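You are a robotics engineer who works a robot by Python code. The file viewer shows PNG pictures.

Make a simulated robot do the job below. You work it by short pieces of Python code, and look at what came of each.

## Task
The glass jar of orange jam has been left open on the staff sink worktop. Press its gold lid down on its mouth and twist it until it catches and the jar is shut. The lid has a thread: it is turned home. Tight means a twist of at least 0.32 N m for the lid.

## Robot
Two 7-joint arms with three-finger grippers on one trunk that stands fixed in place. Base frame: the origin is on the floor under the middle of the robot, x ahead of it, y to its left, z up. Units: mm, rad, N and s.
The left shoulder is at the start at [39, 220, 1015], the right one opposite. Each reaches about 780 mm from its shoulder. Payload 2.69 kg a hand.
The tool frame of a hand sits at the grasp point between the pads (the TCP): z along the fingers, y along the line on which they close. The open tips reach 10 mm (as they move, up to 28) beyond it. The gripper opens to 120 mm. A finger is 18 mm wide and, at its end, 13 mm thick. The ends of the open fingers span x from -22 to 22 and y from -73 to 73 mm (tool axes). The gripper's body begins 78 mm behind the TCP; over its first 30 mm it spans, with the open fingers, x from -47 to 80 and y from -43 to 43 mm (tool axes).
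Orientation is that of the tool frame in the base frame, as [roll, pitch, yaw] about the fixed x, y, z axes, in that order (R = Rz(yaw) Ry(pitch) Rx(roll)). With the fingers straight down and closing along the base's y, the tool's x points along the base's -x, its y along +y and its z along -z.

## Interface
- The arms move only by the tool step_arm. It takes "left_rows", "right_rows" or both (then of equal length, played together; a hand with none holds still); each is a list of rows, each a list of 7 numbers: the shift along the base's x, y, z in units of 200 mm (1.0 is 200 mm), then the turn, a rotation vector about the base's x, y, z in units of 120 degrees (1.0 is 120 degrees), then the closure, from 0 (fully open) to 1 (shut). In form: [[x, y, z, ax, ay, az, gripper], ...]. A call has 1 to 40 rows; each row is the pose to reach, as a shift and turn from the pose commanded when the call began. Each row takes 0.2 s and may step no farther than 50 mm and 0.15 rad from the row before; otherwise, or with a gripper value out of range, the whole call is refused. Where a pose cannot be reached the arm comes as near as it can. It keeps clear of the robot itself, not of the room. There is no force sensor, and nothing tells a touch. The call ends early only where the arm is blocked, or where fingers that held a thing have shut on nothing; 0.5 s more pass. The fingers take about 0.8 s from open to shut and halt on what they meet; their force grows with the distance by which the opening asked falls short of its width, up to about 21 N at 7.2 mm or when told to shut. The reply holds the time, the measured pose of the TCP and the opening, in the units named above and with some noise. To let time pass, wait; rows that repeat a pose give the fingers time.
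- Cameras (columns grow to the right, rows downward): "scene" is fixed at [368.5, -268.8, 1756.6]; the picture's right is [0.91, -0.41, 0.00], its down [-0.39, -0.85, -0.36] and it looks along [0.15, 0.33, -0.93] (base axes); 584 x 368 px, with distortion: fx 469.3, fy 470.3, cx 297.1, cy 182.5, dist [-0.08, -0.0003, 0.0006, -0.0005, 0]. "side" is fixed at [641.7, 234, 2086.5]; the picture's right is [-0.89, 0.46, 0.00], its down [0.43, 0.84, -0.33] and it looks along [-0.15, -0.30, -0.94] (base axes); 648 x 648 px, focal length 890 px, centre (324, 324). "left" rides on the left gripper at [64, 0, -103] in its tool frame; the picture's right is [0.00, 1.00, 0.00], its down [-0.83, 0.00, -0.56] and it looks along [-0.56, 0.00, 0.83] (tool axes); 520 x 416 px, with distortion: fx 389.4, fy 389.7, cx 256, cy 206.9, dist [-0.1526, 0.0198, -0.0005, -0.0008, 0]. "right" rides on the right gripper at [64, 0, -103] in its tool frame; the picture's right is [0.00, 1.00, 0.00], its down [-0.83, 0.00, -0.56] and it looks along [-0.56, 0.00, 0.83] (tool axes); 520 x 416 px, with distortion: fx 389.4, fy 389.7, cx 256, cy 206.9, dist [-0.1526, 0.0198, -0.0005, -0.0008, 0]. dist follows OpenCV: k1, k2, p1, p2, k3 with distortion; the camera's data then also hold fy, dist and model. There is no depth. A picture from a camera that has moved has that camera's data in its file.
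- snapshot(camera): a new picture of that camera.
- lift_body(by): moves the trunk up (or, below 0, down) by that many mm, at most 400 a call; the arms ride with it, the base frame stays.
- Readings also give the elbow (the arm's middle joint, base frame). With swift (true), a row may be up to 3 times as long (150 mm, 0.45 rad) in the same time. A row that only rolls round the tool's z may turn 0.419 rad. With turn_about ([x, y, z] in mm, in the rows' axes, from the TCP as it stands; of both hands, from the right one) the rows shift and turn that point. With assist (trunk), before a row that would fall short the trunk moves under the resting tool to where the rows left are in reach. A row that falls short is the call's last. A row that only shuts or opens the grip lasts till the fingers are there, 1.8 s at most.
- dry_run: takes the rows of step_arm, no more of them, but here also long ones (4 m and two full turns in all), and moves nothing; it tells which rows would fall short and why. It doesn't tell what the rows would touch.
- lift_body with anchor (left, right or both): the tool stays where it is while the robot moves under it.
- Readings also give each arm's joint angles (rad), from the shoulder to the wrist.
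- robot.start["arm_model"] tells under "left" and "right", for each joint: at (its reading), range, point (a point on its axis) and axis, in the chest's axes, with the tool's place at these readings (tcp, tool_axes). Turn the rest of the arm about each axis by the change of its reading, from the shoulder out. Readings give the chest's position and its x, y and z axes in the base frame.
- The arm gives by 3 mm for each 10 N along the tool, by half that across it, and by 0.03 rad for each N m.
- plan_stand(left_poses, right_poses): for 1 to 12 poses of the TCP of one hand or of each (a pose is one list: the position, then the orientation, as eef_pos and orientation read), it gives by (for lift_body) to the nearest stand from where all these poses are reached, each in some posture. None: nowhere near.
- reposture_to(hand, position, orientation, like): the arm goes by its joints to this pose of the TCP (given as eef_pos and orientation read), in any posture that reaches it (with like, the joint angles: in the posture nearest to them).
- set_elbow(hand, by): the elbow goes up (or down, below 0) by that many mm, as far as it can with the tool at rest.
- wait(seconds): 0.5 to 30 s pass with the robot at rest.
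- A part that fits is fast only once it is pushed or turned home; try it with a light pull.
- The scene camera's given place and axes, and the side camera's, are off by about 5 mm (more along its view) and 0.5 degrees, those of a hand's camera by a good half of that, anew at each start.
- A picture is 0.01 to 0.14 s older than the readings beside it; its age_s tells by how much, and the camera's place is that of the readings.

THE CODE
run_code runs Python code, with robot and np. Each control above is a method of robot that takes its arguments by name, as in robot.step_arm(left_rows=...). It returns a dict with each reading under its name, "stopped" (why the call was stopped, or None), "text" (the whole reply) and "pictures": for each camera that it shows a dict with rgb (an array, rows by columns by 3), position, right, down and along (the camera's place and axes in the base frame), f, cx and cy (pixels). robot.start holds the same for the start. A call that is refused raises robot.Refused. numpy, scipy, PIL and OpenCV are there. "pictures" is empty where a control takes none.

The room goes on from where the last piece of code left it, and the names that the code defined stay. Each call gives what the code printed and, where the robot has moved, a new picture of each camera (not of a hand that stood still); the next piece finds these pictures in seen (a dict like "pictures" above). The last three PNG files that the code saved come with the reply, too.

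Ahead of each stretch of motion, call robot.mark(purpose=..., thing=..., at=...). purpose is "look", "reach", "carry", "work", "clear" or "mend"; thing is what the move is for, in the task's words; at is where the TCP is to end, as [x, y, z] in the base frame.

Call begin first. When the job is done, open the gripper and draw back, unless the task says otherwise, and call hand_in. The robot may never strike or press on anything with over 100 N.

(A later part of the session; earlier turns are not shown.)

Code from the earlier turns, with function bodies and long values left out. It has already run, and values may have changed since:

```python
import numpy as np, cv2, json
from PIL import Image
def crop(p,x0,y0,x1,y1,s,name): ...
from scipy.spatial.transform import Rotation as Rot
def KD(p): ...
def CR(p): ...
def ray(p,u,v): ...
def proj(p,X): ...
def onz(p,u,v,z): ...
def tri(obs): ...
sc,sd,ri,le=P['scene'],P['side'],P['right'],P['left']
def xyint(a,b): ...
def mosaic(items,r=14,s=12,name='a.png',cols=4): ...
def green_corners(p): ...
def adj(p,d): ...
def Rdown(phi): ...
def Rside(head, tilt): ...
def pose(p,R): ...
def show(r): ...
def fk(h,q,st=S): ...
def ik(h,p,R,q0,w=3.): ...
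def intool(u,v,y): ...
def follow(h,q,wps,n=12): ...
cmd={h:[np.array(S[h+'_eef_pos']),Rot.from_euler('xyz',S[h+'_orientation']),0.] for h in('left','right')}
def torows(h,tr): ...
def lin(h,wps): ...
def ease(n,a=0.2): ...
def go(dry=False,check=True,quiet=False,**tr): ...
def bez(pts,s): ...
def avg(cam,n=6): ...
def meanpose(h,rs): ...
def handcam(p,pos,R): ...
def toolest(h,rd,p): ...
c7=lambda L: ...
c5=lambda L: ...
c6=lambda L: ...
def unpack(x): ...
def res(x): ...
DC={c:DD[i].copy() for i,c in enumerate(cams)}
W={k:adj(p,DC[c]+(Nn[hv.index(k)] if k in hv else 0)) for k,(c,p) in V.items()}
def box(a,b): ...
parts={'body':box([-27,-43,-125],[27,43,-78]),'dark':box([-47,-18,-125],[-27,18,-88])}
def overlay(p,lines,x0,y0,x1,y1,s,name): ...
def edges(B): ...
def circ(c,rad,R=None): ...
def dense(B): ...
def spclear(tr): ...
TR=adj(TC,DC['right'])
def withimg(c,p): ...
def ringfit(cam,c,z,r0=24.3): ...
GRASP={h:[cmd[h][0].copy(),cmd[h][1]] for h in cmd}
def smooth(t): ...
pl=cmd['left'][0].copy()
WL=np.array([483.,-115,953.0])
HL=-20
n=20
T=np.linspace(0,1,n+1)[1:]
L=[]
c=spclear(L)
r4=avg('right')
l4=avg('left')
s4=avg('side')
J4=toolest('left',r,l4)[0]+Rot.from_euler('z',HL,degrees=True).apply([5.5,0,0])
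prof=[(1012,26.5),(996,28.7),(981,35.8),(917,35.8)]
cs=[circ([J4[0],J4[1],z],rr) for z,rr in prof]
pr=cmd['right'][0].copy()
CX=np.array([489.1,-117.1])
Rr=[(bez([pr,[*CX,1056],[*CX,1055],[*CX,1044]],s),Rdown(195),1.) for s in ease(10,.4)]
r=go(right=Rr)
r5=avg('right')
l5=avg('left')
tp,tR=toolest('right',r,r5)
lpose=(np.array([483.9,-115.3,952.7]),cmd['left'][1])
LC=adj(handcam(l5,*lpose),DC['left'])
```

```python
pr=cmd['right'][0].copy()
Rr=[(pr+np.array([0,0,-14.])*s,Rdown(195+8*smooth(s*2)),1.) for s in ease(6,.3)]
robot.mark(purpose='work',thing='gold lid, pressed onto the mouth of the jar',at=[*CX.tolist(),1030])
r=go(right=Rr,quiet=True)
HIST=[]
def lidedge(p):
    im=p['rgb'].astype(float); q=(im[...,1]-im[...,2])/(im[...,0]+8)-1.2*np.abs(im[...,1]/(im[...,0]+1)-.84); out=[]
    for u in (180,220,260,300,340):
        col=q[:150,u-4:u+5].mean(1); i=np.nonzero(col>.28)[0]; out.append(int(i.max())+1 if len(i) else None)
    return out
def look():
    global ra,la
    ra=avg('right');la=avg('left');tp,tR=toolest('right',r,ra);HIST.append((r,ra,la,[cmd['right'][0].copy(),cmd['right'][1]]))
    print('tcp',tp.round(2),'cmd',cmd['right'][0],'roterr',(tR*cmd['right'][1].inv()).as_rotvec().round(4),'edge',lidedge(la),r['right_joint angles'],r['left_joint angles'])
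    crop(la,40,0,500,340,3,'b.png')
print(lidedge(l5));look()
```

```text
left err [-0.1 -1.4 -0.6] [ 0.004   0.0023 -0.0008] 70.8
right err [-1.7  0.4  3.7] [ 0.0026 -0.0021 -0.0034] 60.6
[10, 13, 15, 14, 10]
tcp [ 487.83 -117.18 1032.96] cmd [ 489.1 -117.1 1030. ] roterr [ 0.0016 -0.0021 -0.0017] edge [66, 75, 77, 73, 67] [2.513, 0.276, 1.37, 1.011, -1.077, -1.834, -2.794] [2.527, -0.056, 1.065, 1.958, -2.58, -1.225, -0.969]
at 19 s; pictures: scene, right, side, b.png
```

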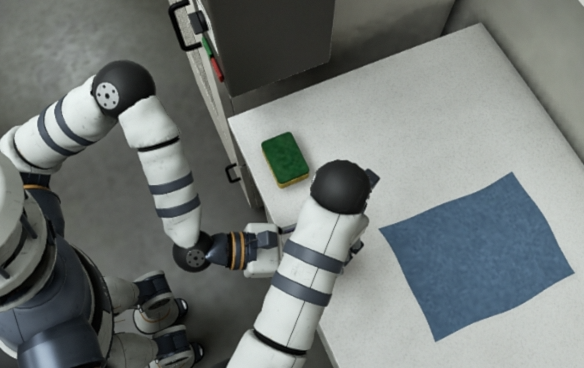

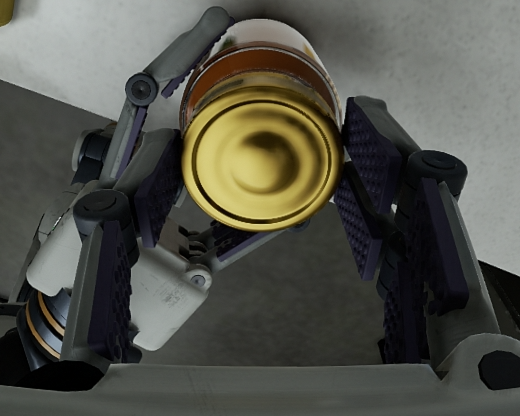

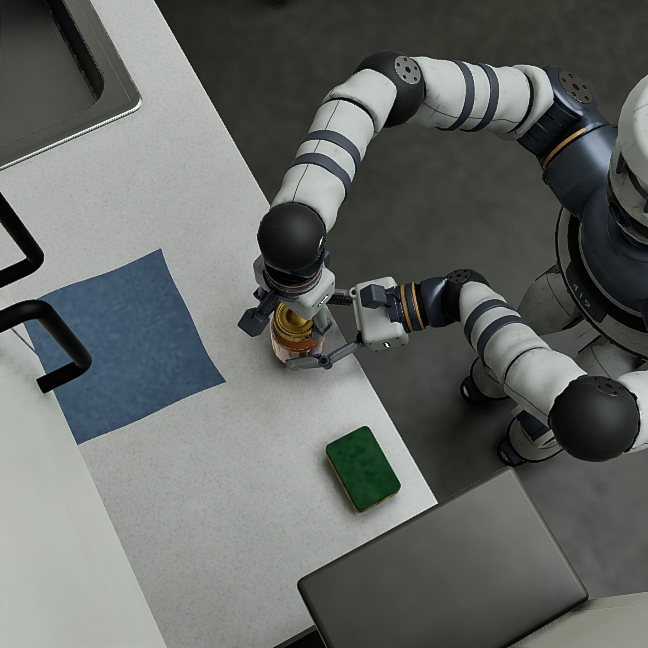

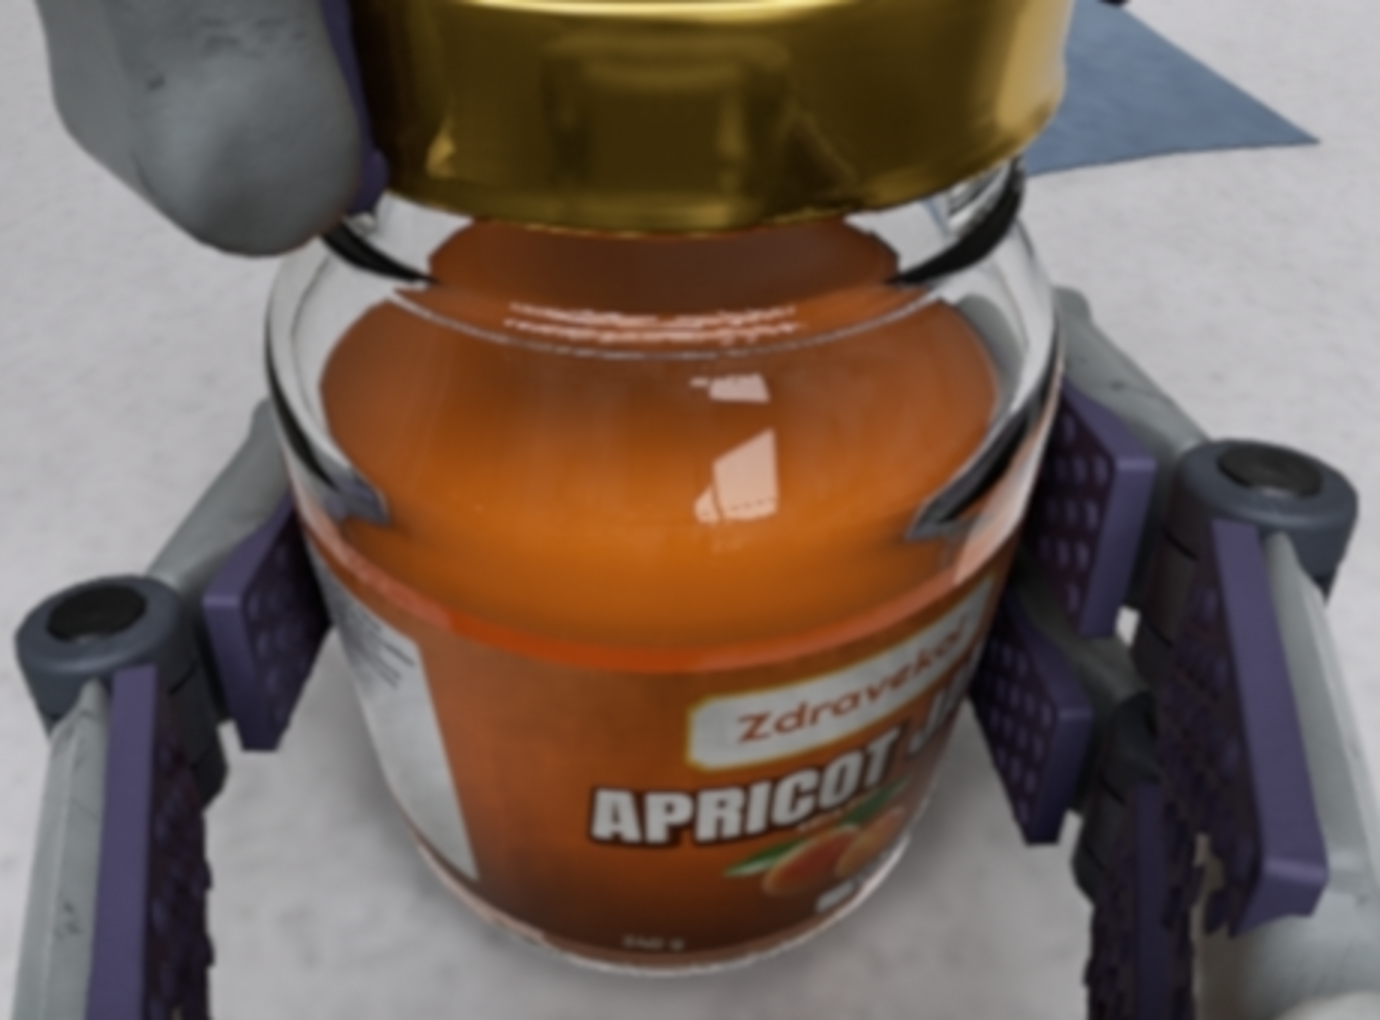

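```python
PHI=203.
def twist(deg,dz,n,a=.15):
    global PHI,r
    p=cmd['right'][0].copy()
    tr=[(p+np.array([0,0,dz])*s,Rdown(PHI-deg*s),1.) for s in ease(n,a)]
    robot.mark(purpose='work',thing='gold lid, twisted clockwise on the jar',at=tr[-1][0].tolist())
    o=go(right=tr,quiet=True)
    if o is not None: r=o;PHI-=deg
try: twist(250,-1.5,21)
except robot.Refused as e:
    print(e); twist(250,-1.5,34,.1)
look()
```

```text
left err [ 0.2 -1.3 -0.6] [ 0.0035  0.0025 -0.0057] 70.8
right err [-1.4  0.   2.3] [-0.0011 -0.0003  0.0067] 60.6
tcp [ 488.   -117.18 1030.5 ] cmd [ 489.1 -117.1 1028.5] roterr [-0.0006 -0.0018  0.0079] edge [79, 88, 91, 87, 78] [2.803, 0.103, 0.67, 1.019, -0.483, -1.576, 1.306] [2.531, -0.051, 1.065, 1.96, -2.583, -1.22, -0.97]
at 23 s; pictures: scene, right, side, b.png
```

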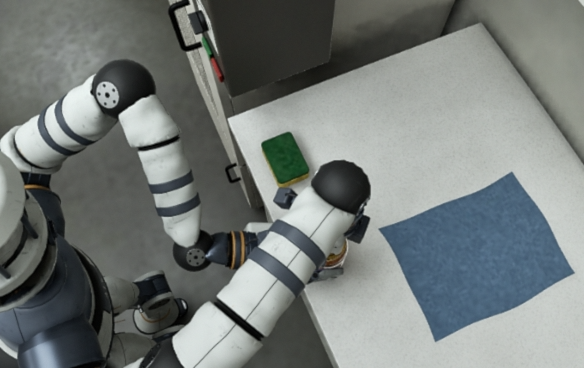

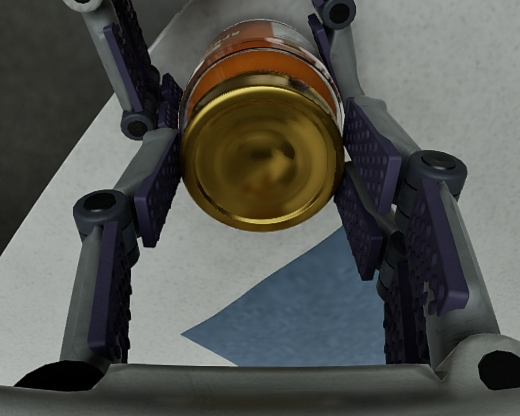

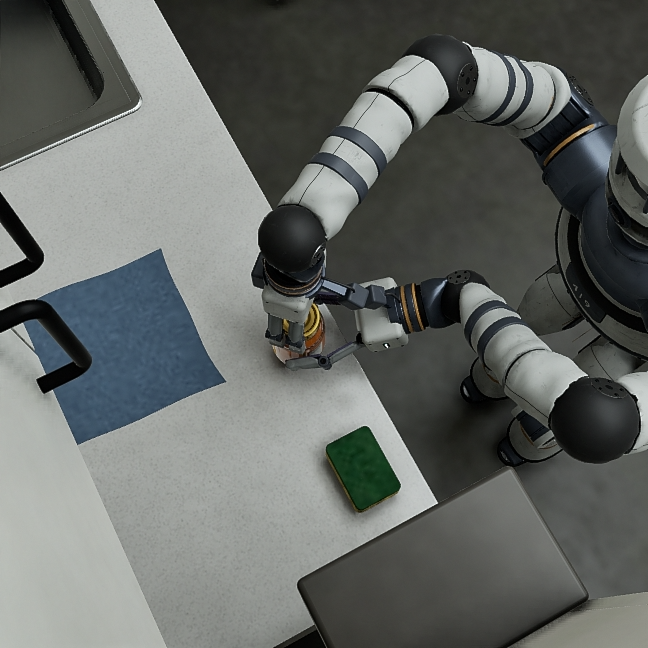

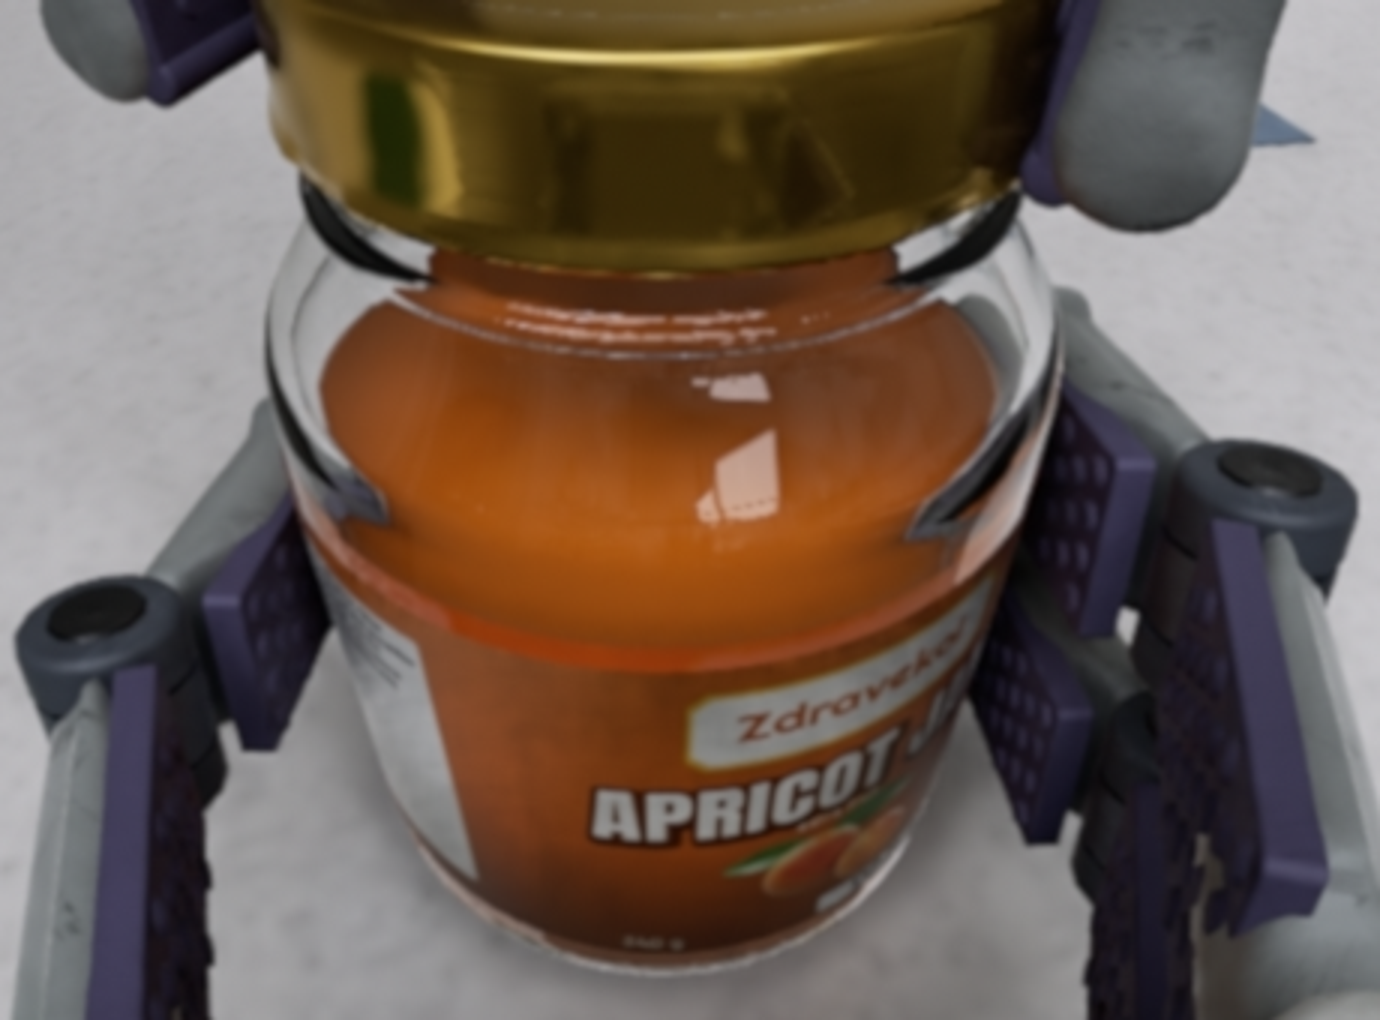

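```python
twist(50,-0.3,8,.25)
look()
def strip(name='a.png'):
    Image.fromarray(np.vstack([cv2.resize(h[1]['rgb'][60:135,165:360],None,fx=6,fy=6,interpolation=cv2.INTER_CUBIC) for h in HIST[-3:]])).save(name)
strip()
```

```text
left err [-0.4 -1.2 -0.9] [ 0.0116  0.0003 -0.0159] 70.0
right err [-1.3  2.4  1.1] [ 0.0036 -0.004   0.0154] 60.0
tcp [ 487.66 -115.17 1028.36] cmd [ 489.1 -117.1 1028.2] roterr [ 0.0037 -0.0036  0.015 ] edge [81, 90, None, None, None] [2.859, 0.028, 0.496, 1.026, -0.311, -1.532, 2.084] [2.539, -0.045, 1.066, 1.963, -2.583, -1.206, -0.984]
at 25 s; pictures: scene, right, side, b.png, a.png
```

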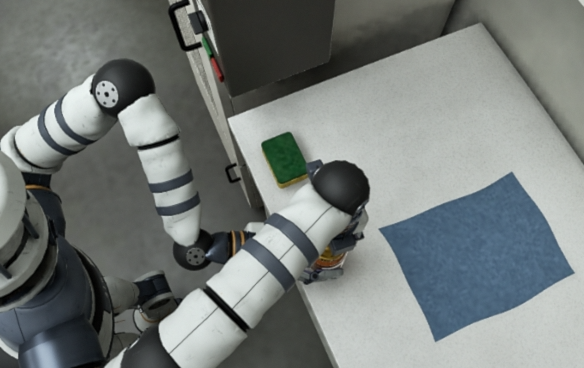

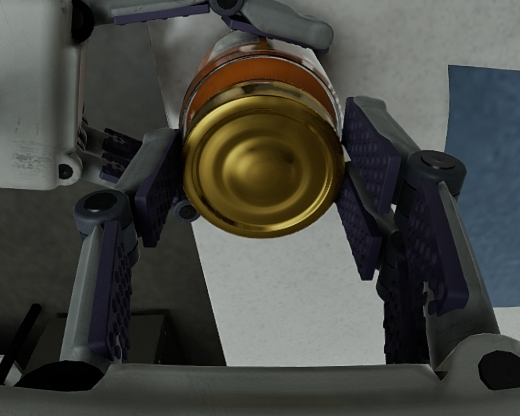

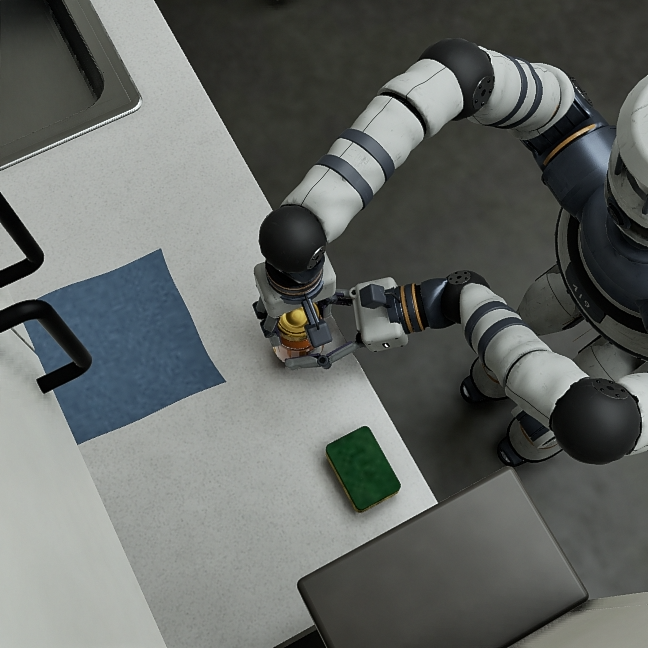

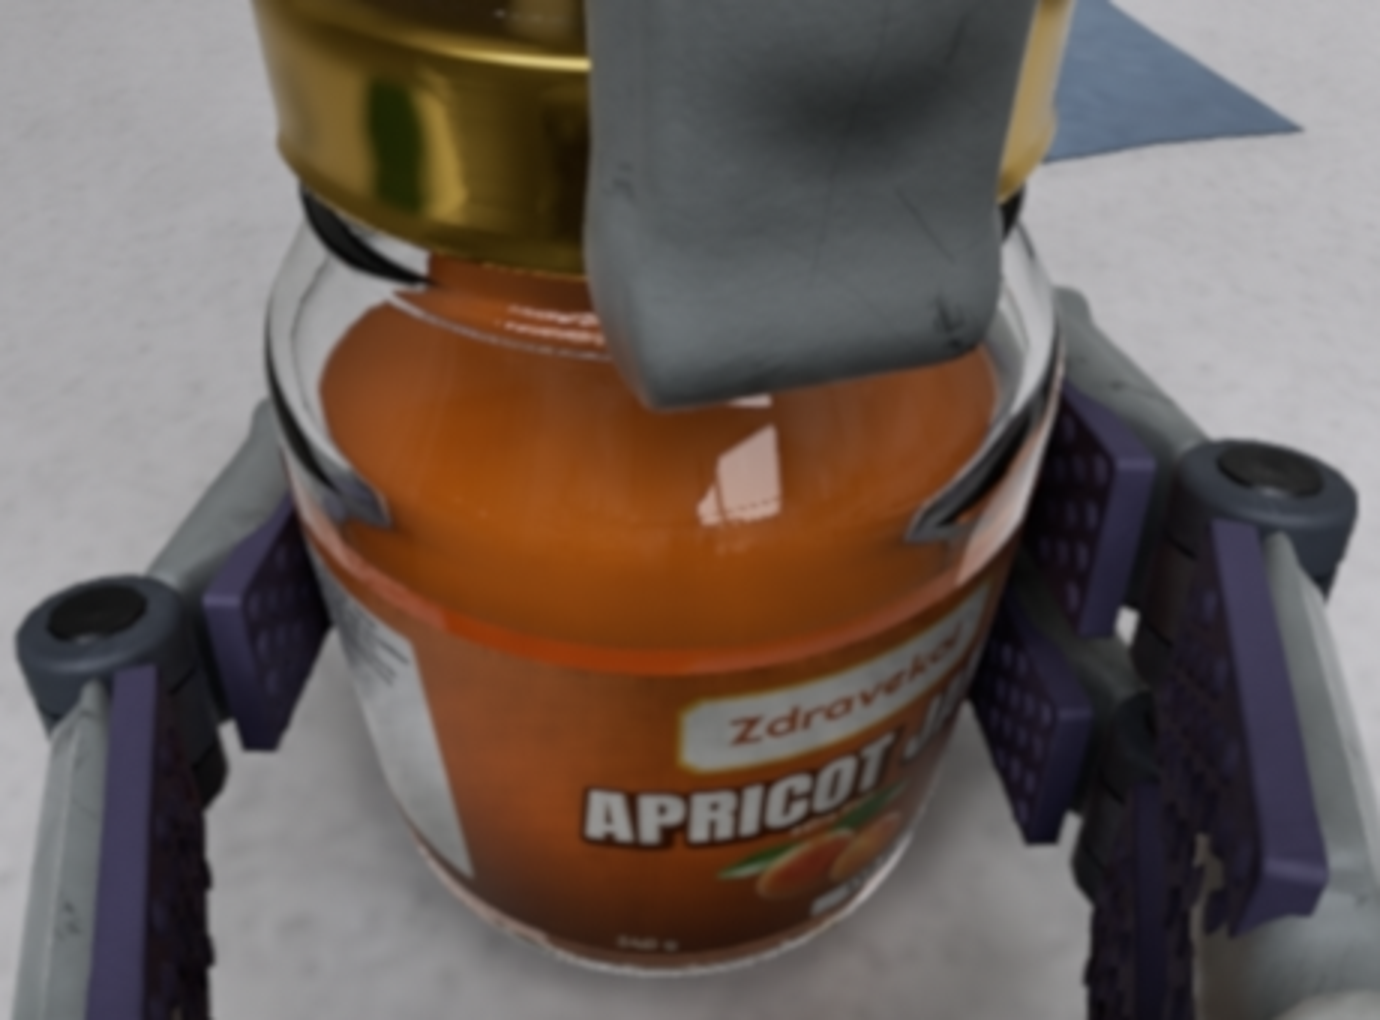

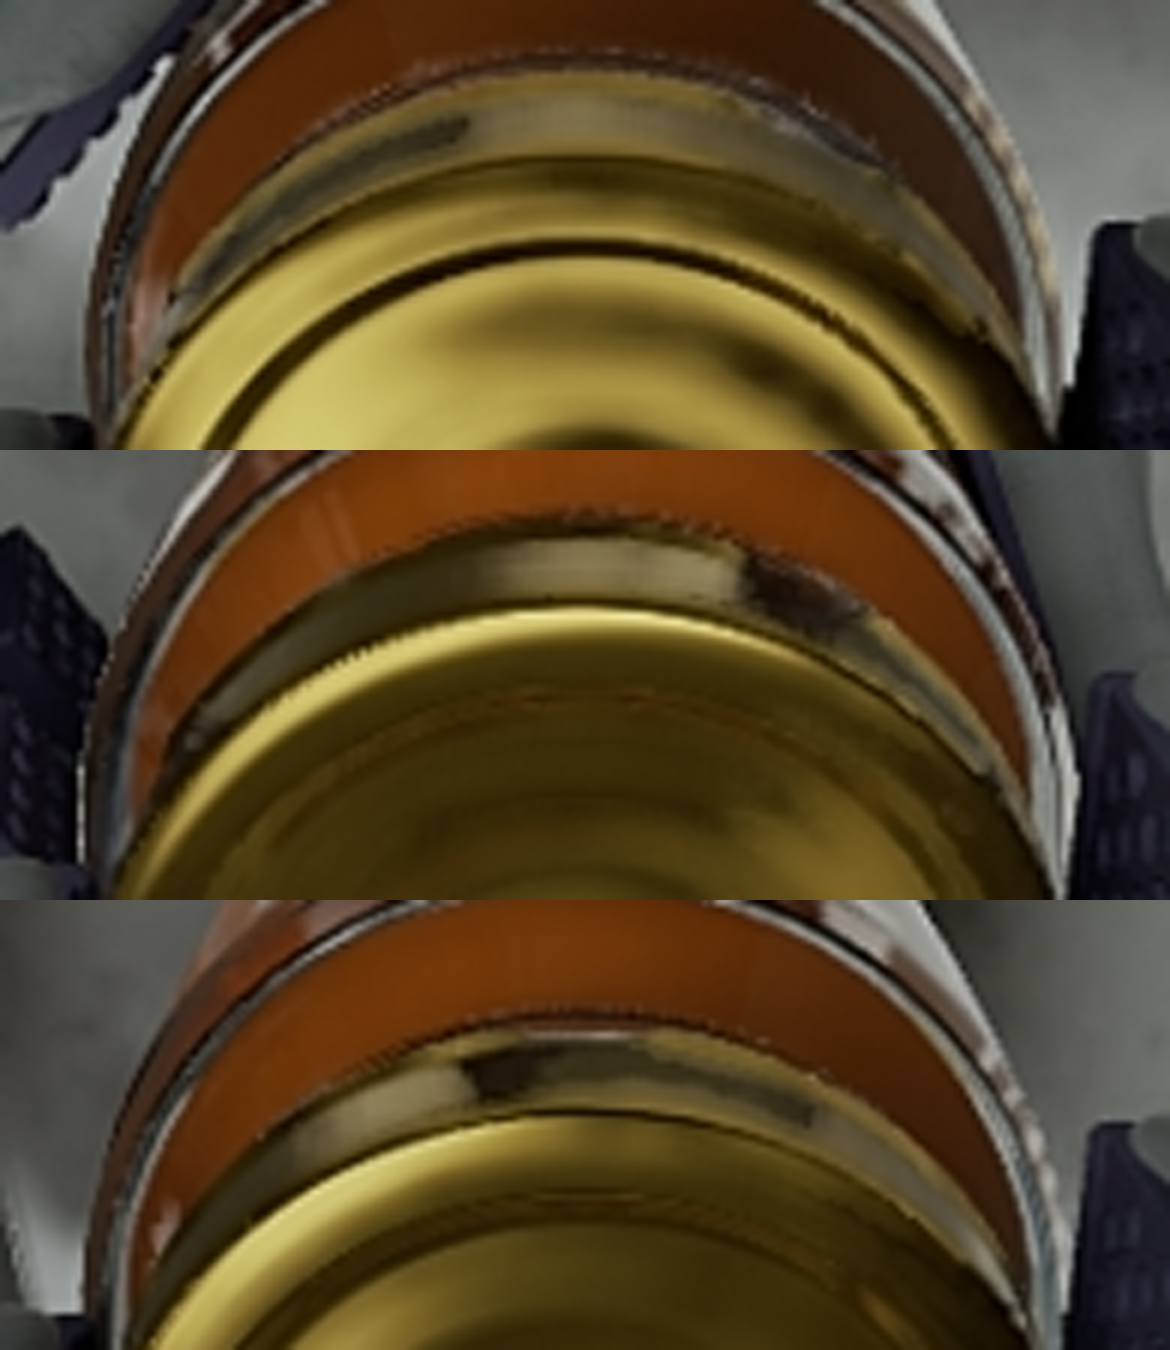

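```python
p,R,_=cmd['right']
robot.mark(purpose='work',thing='gold lid, light pull to check that it holds',at=(p+[0,0,4]).tolist())
r=go(right=[(p+[0,0,d],R,1.) for d in(1.3,2.8,4)],quiet=True)
look()
```

```text
left err [-0.6 -2.4  0.2] [ 0.0102  0.0041 -0.0175] 70.0
right err [-0.5  1.6 -1.8] [ 0.0028 -0.0019  0.0134] 60.0
tcp [ 487.72 -115.44 1029.8 ] cmd [ 489.1 -117.1 1032.2] roterr [ 0.002  -0.001   0.0151] edge [81, 89, None, None, None] [2.857, 0.024, 0.496, 1.016, -0.309, -1.541, 2.082] [2.541, -0.045, 1.07, 1.962, -2.58, -1.204, -0.984]
at 26 s; pictures: scene, side, b.png
```

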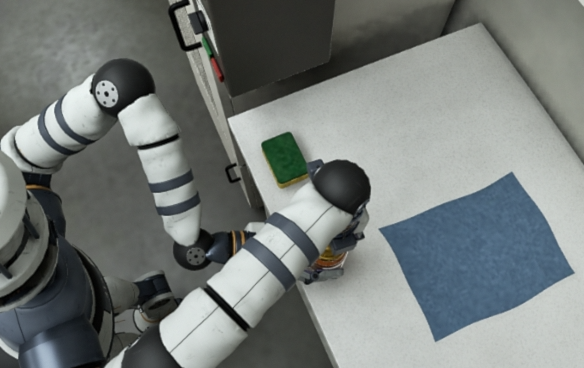

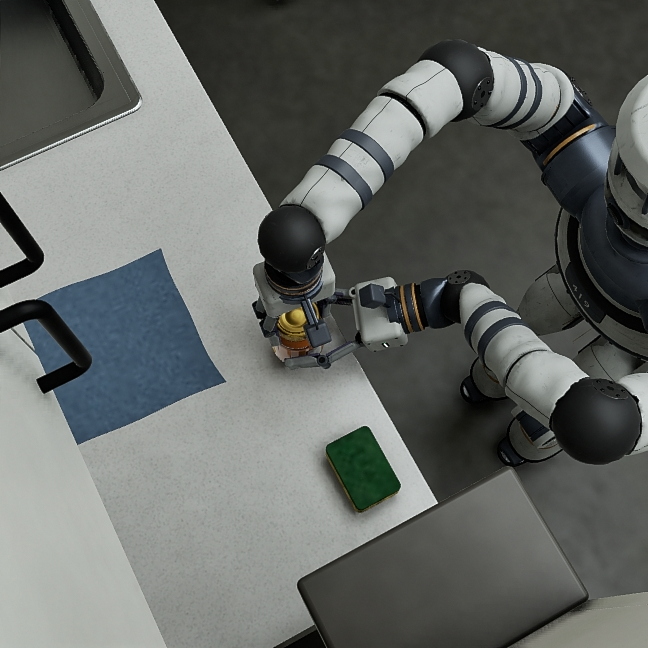

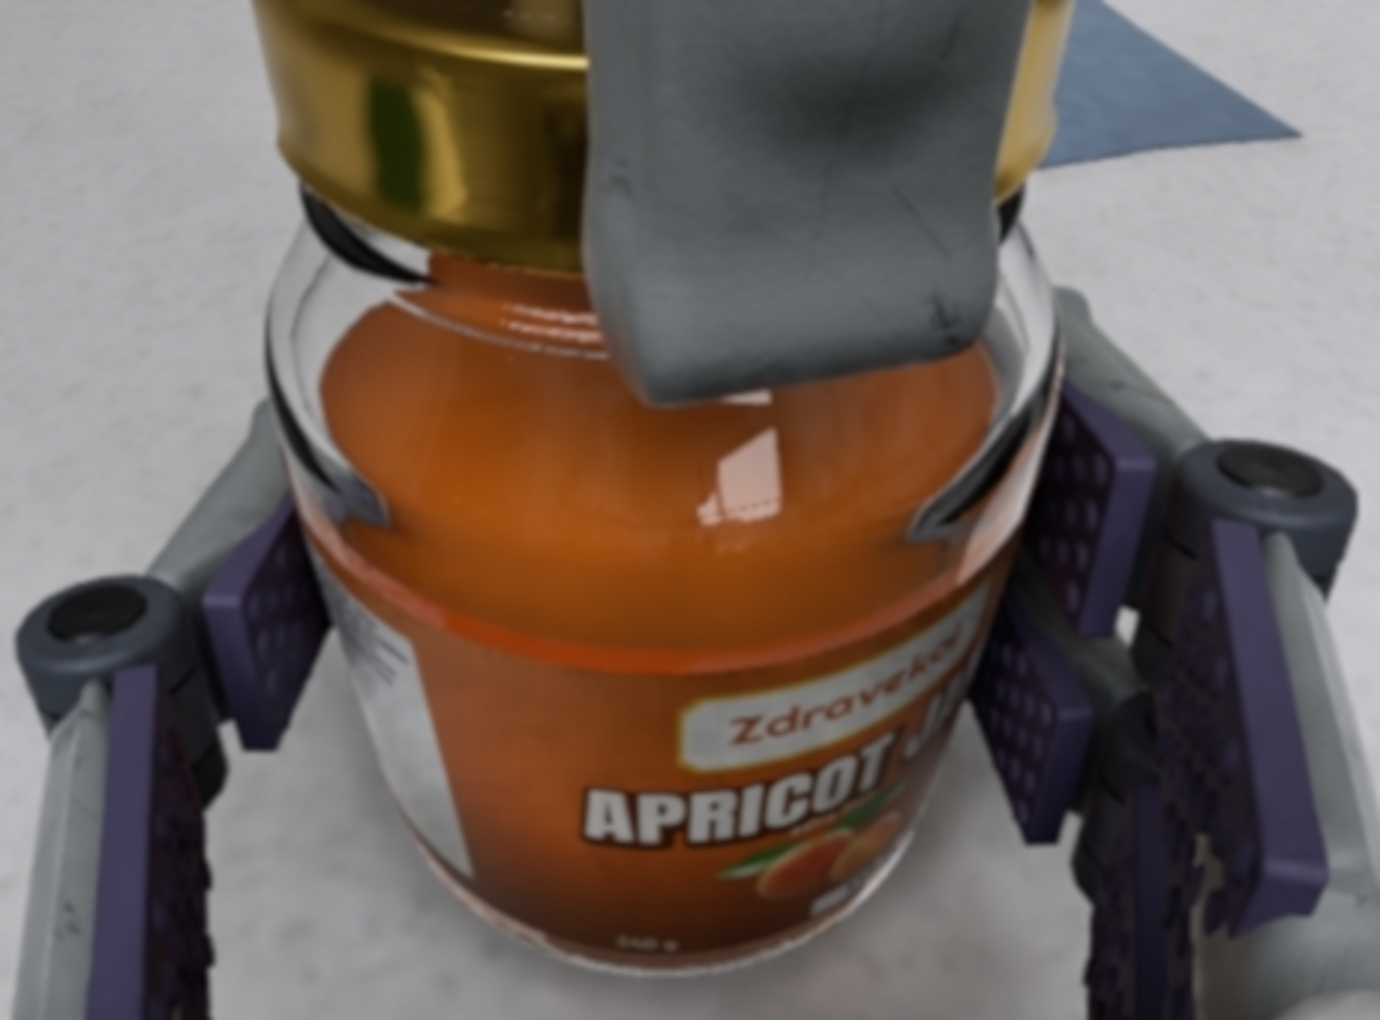

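```python
p,R,_=cmd['right']; END=np.array([440,-270,1085.])
tr=[(p,R,.36)]+[(bez([p,p+[0,0,38],[487,-135,1068],END],s),R,.36*(1-smooth((s-.6)/.4))) for s in ease(14,.3)]
robot.mark(purpose='clear',thing='gold lid',at=END.tolist())
r=go(right=tr,quiet=True)
if r is not None:
    la=avg('left');print(lidedge(la));crop(la,40,0,500,340,3,'b.png')
```

```text
left err [ 0.4 -1.   0.3] [0.0007 0.0024 0.0005] 70.0
right err [-2.6 -2.6  0.2] [-0.0037 -0.0052 -0.0026] 118.3
[80, 89, 91, 87, 80]
at 30 s; pictures: scene, right, side, b.png
```

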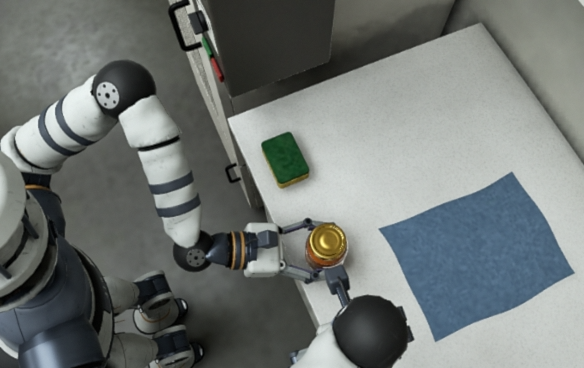

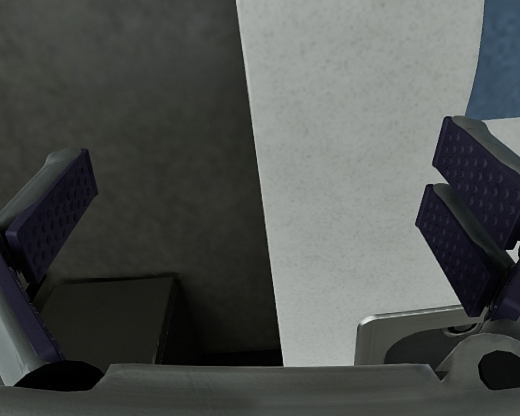

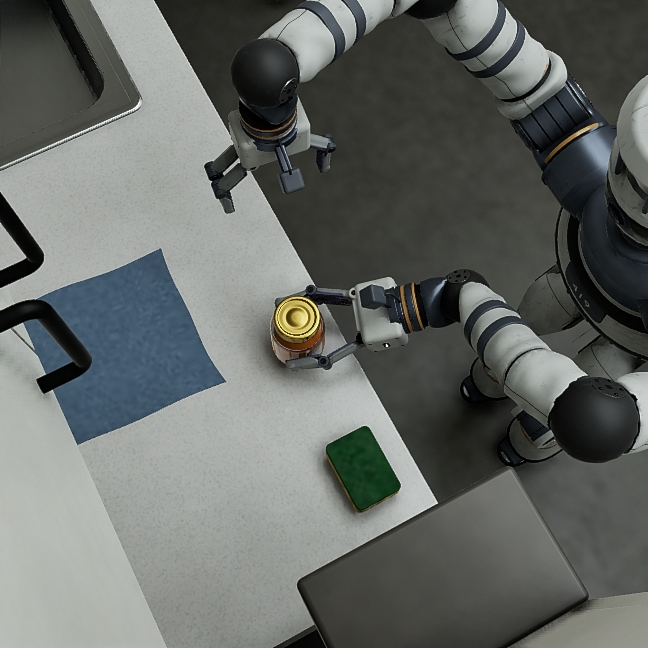

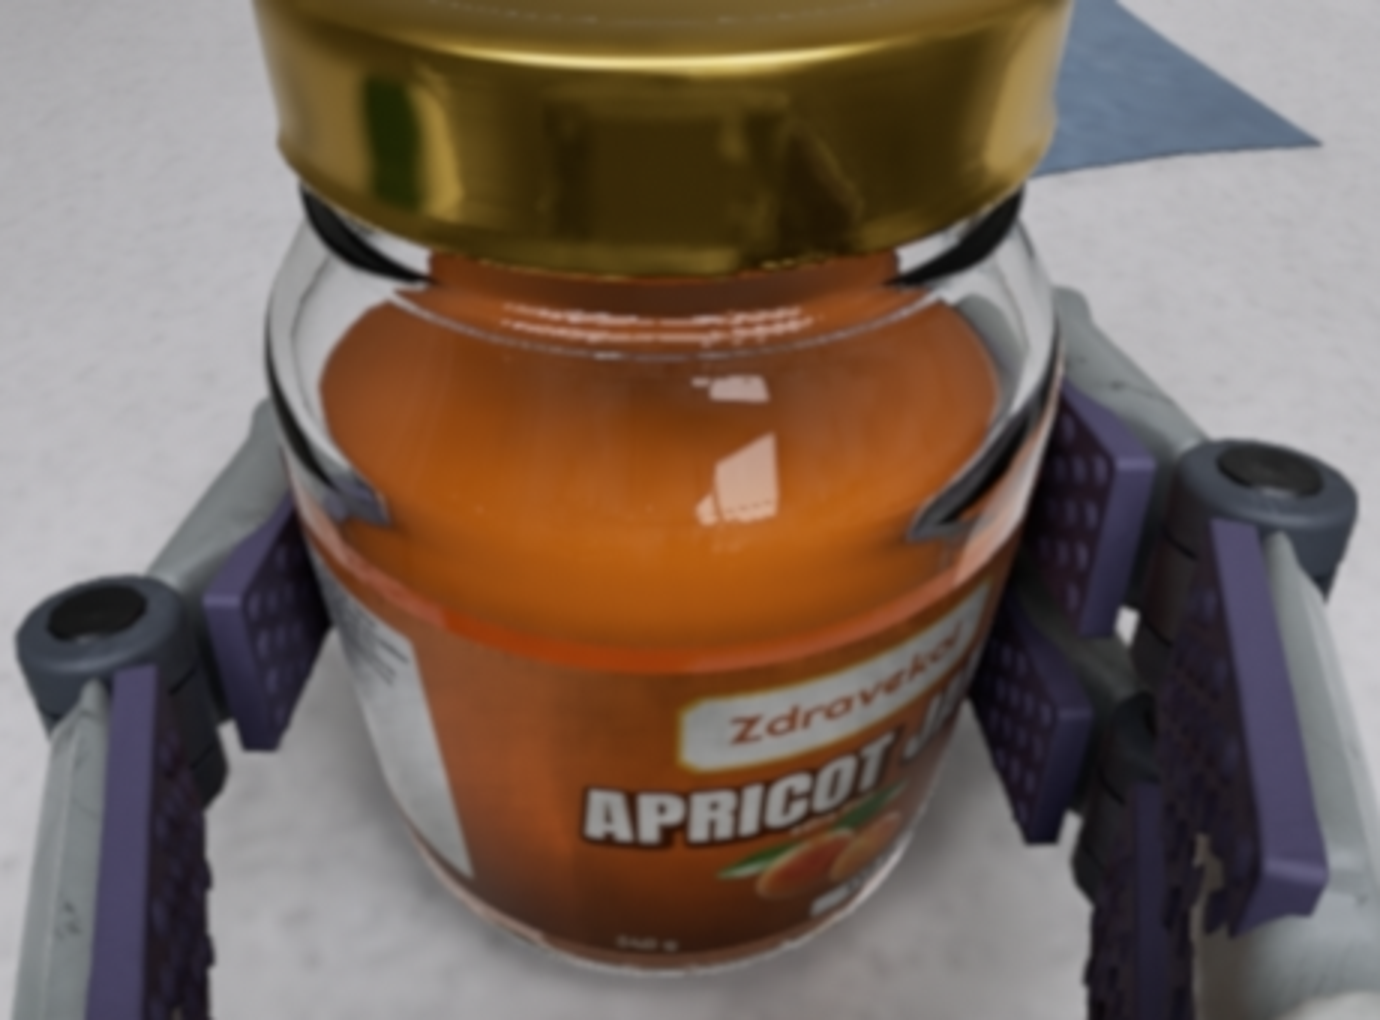

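```python
pl=cmd['left'][0].copy(); HOME=GRASP['left'][0]+[0,-0.5,0]
L=[]
for t in np.linspace(0,1,19)[1:]:
    s=smooth((t-.08)/.78); p=bez([pl,[580,-75,953],HOME],s); p[2]+=20*(smooth(t/.25)-smooth((t-.68)/.32)); L.append((p,Rside(HL+(9-HL)*s,16),1.))
c=spclear(L);print(c)
if c.min()>=7:
    robot.mark(purpose='carry',thing='shut jar of orange jam, back to its place',at=HOME.tolist())
    r=go(left=L,quiet=True)
```

```text
[77. 78. 78. 76. 72. 67. 59. 50. 43. 38. 32. 29. 23. 16. 10.  9.  9.  9.]
left err [ 0.6  0.1 -0.6] [-0.0008  0.0024 -0.0036] 70.0
right err [-0.4 -1.3  1.2] [-0.0054 -0.0029 -0.0026] 118.3
at 34 s; pictures: scene, left, side
```

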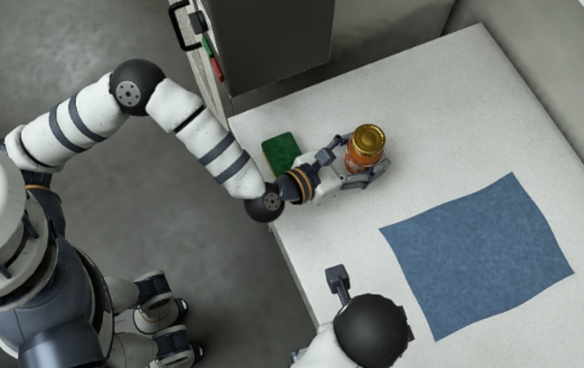

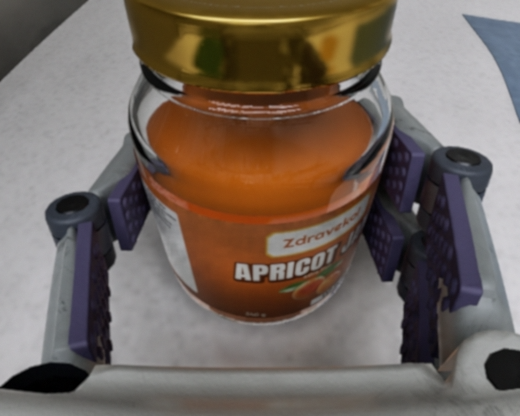

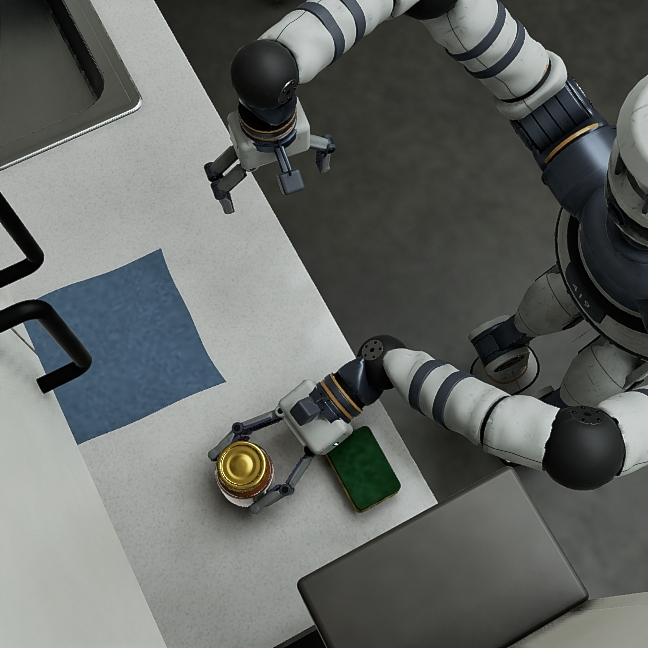

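```python
HP=np.vstack([dense(B) for B in list(parts.values())+[box([-36,-30,-250],[36,30,-125]),box([-12,-75,-78],[12,-30,20]),box([-25,30,-78],[25,75,20])]])
p,R,_=cmd['left']; END=np.array([490,8,1035.])
L=[(p,R,.15)]+[(bez([p,[560,8,990],END],s),Rside(9-9*smooth((s-.3)/.7),16),.15*(1-s)) for s in ease(11,.3)]
c=spclear(L);print(c)
if c.min()>=7:
    robot.mark(purpose='clear',thing='shut jar of orange jam',at=END.tolist())
    r=go(left=L,quiet=True)
    a=avg('scene');b=avg('side')
    Image.fromarray(cv2.resize(np.vstack([np.hstack([sc['rgb'][110:200,220:430],a['rgb'][110:200,220:430]]),np.hstack([sd['rgb'][415:525,200:410],b['rgb'][415:525,200:410]])]),None,fx=3,fy=3,interpolation=cv2.INTER_CUBIC)).save('a.png')
```

```text
[ 9. 10. 11. 14. 22. 30. 40. 53. 62. 71. 76. 78.]
left err [ 1.7  1.7 -0.2] [ 0.0001  0.0025 -0.0006] 119.5
right err [-0.9 -1.5  1.4] [-0.0054 -0.0029 -0.0026] 118.3
at 37 s; pictures: scene, left, side, a.png
```

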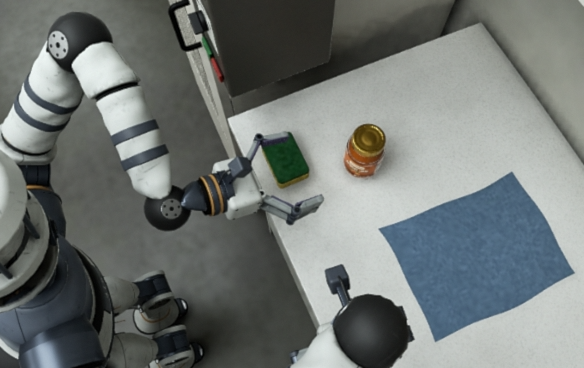

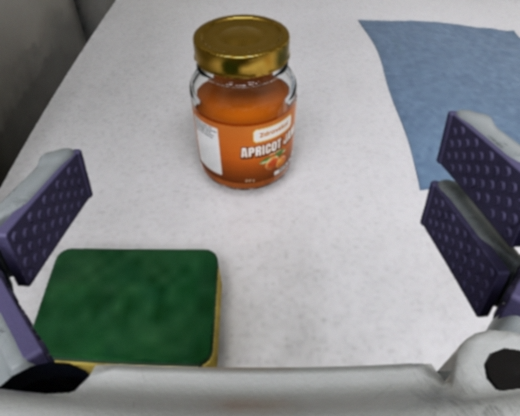

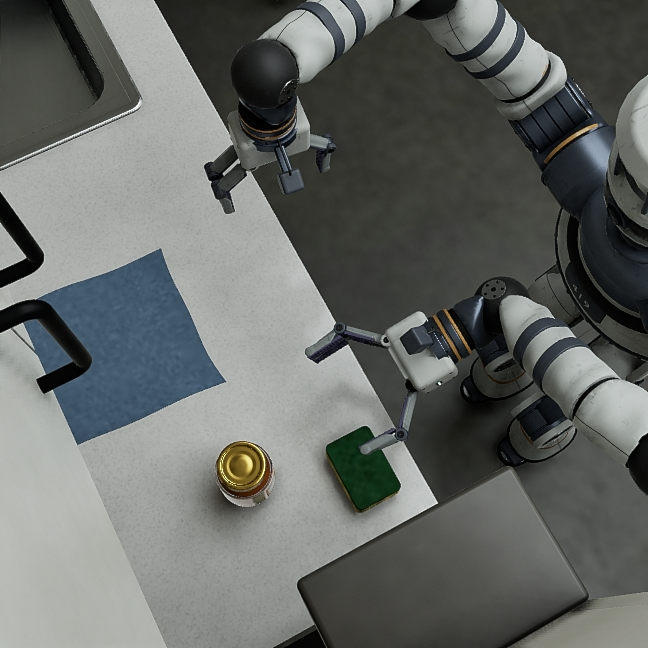

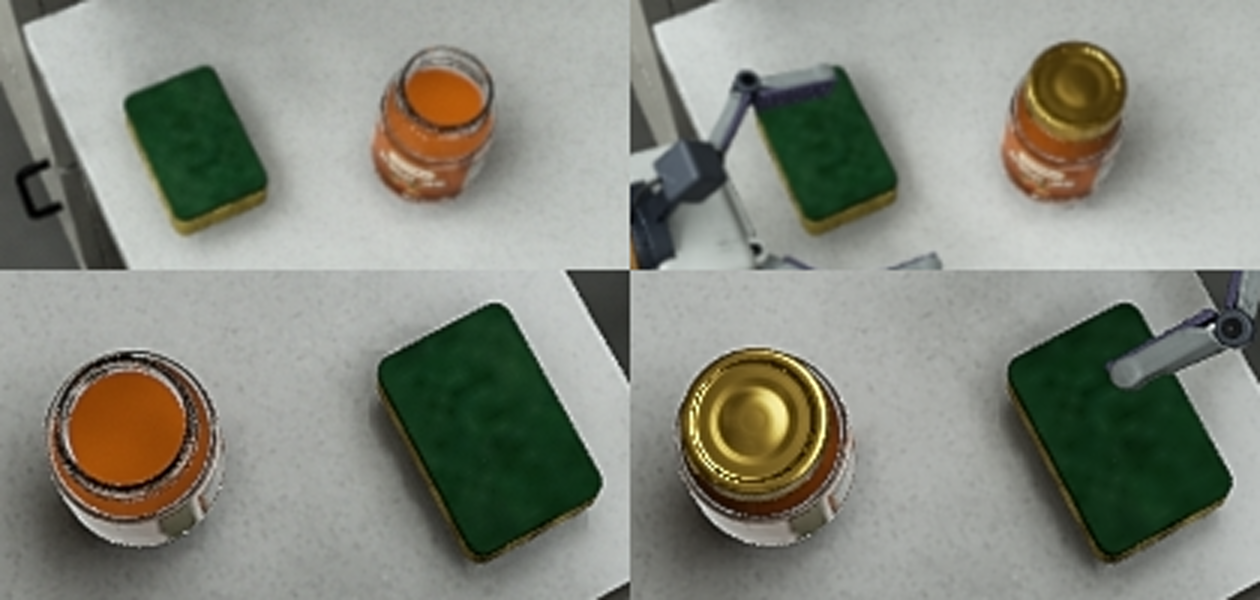

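Request:
hand_in()

```text
Handed in.
```

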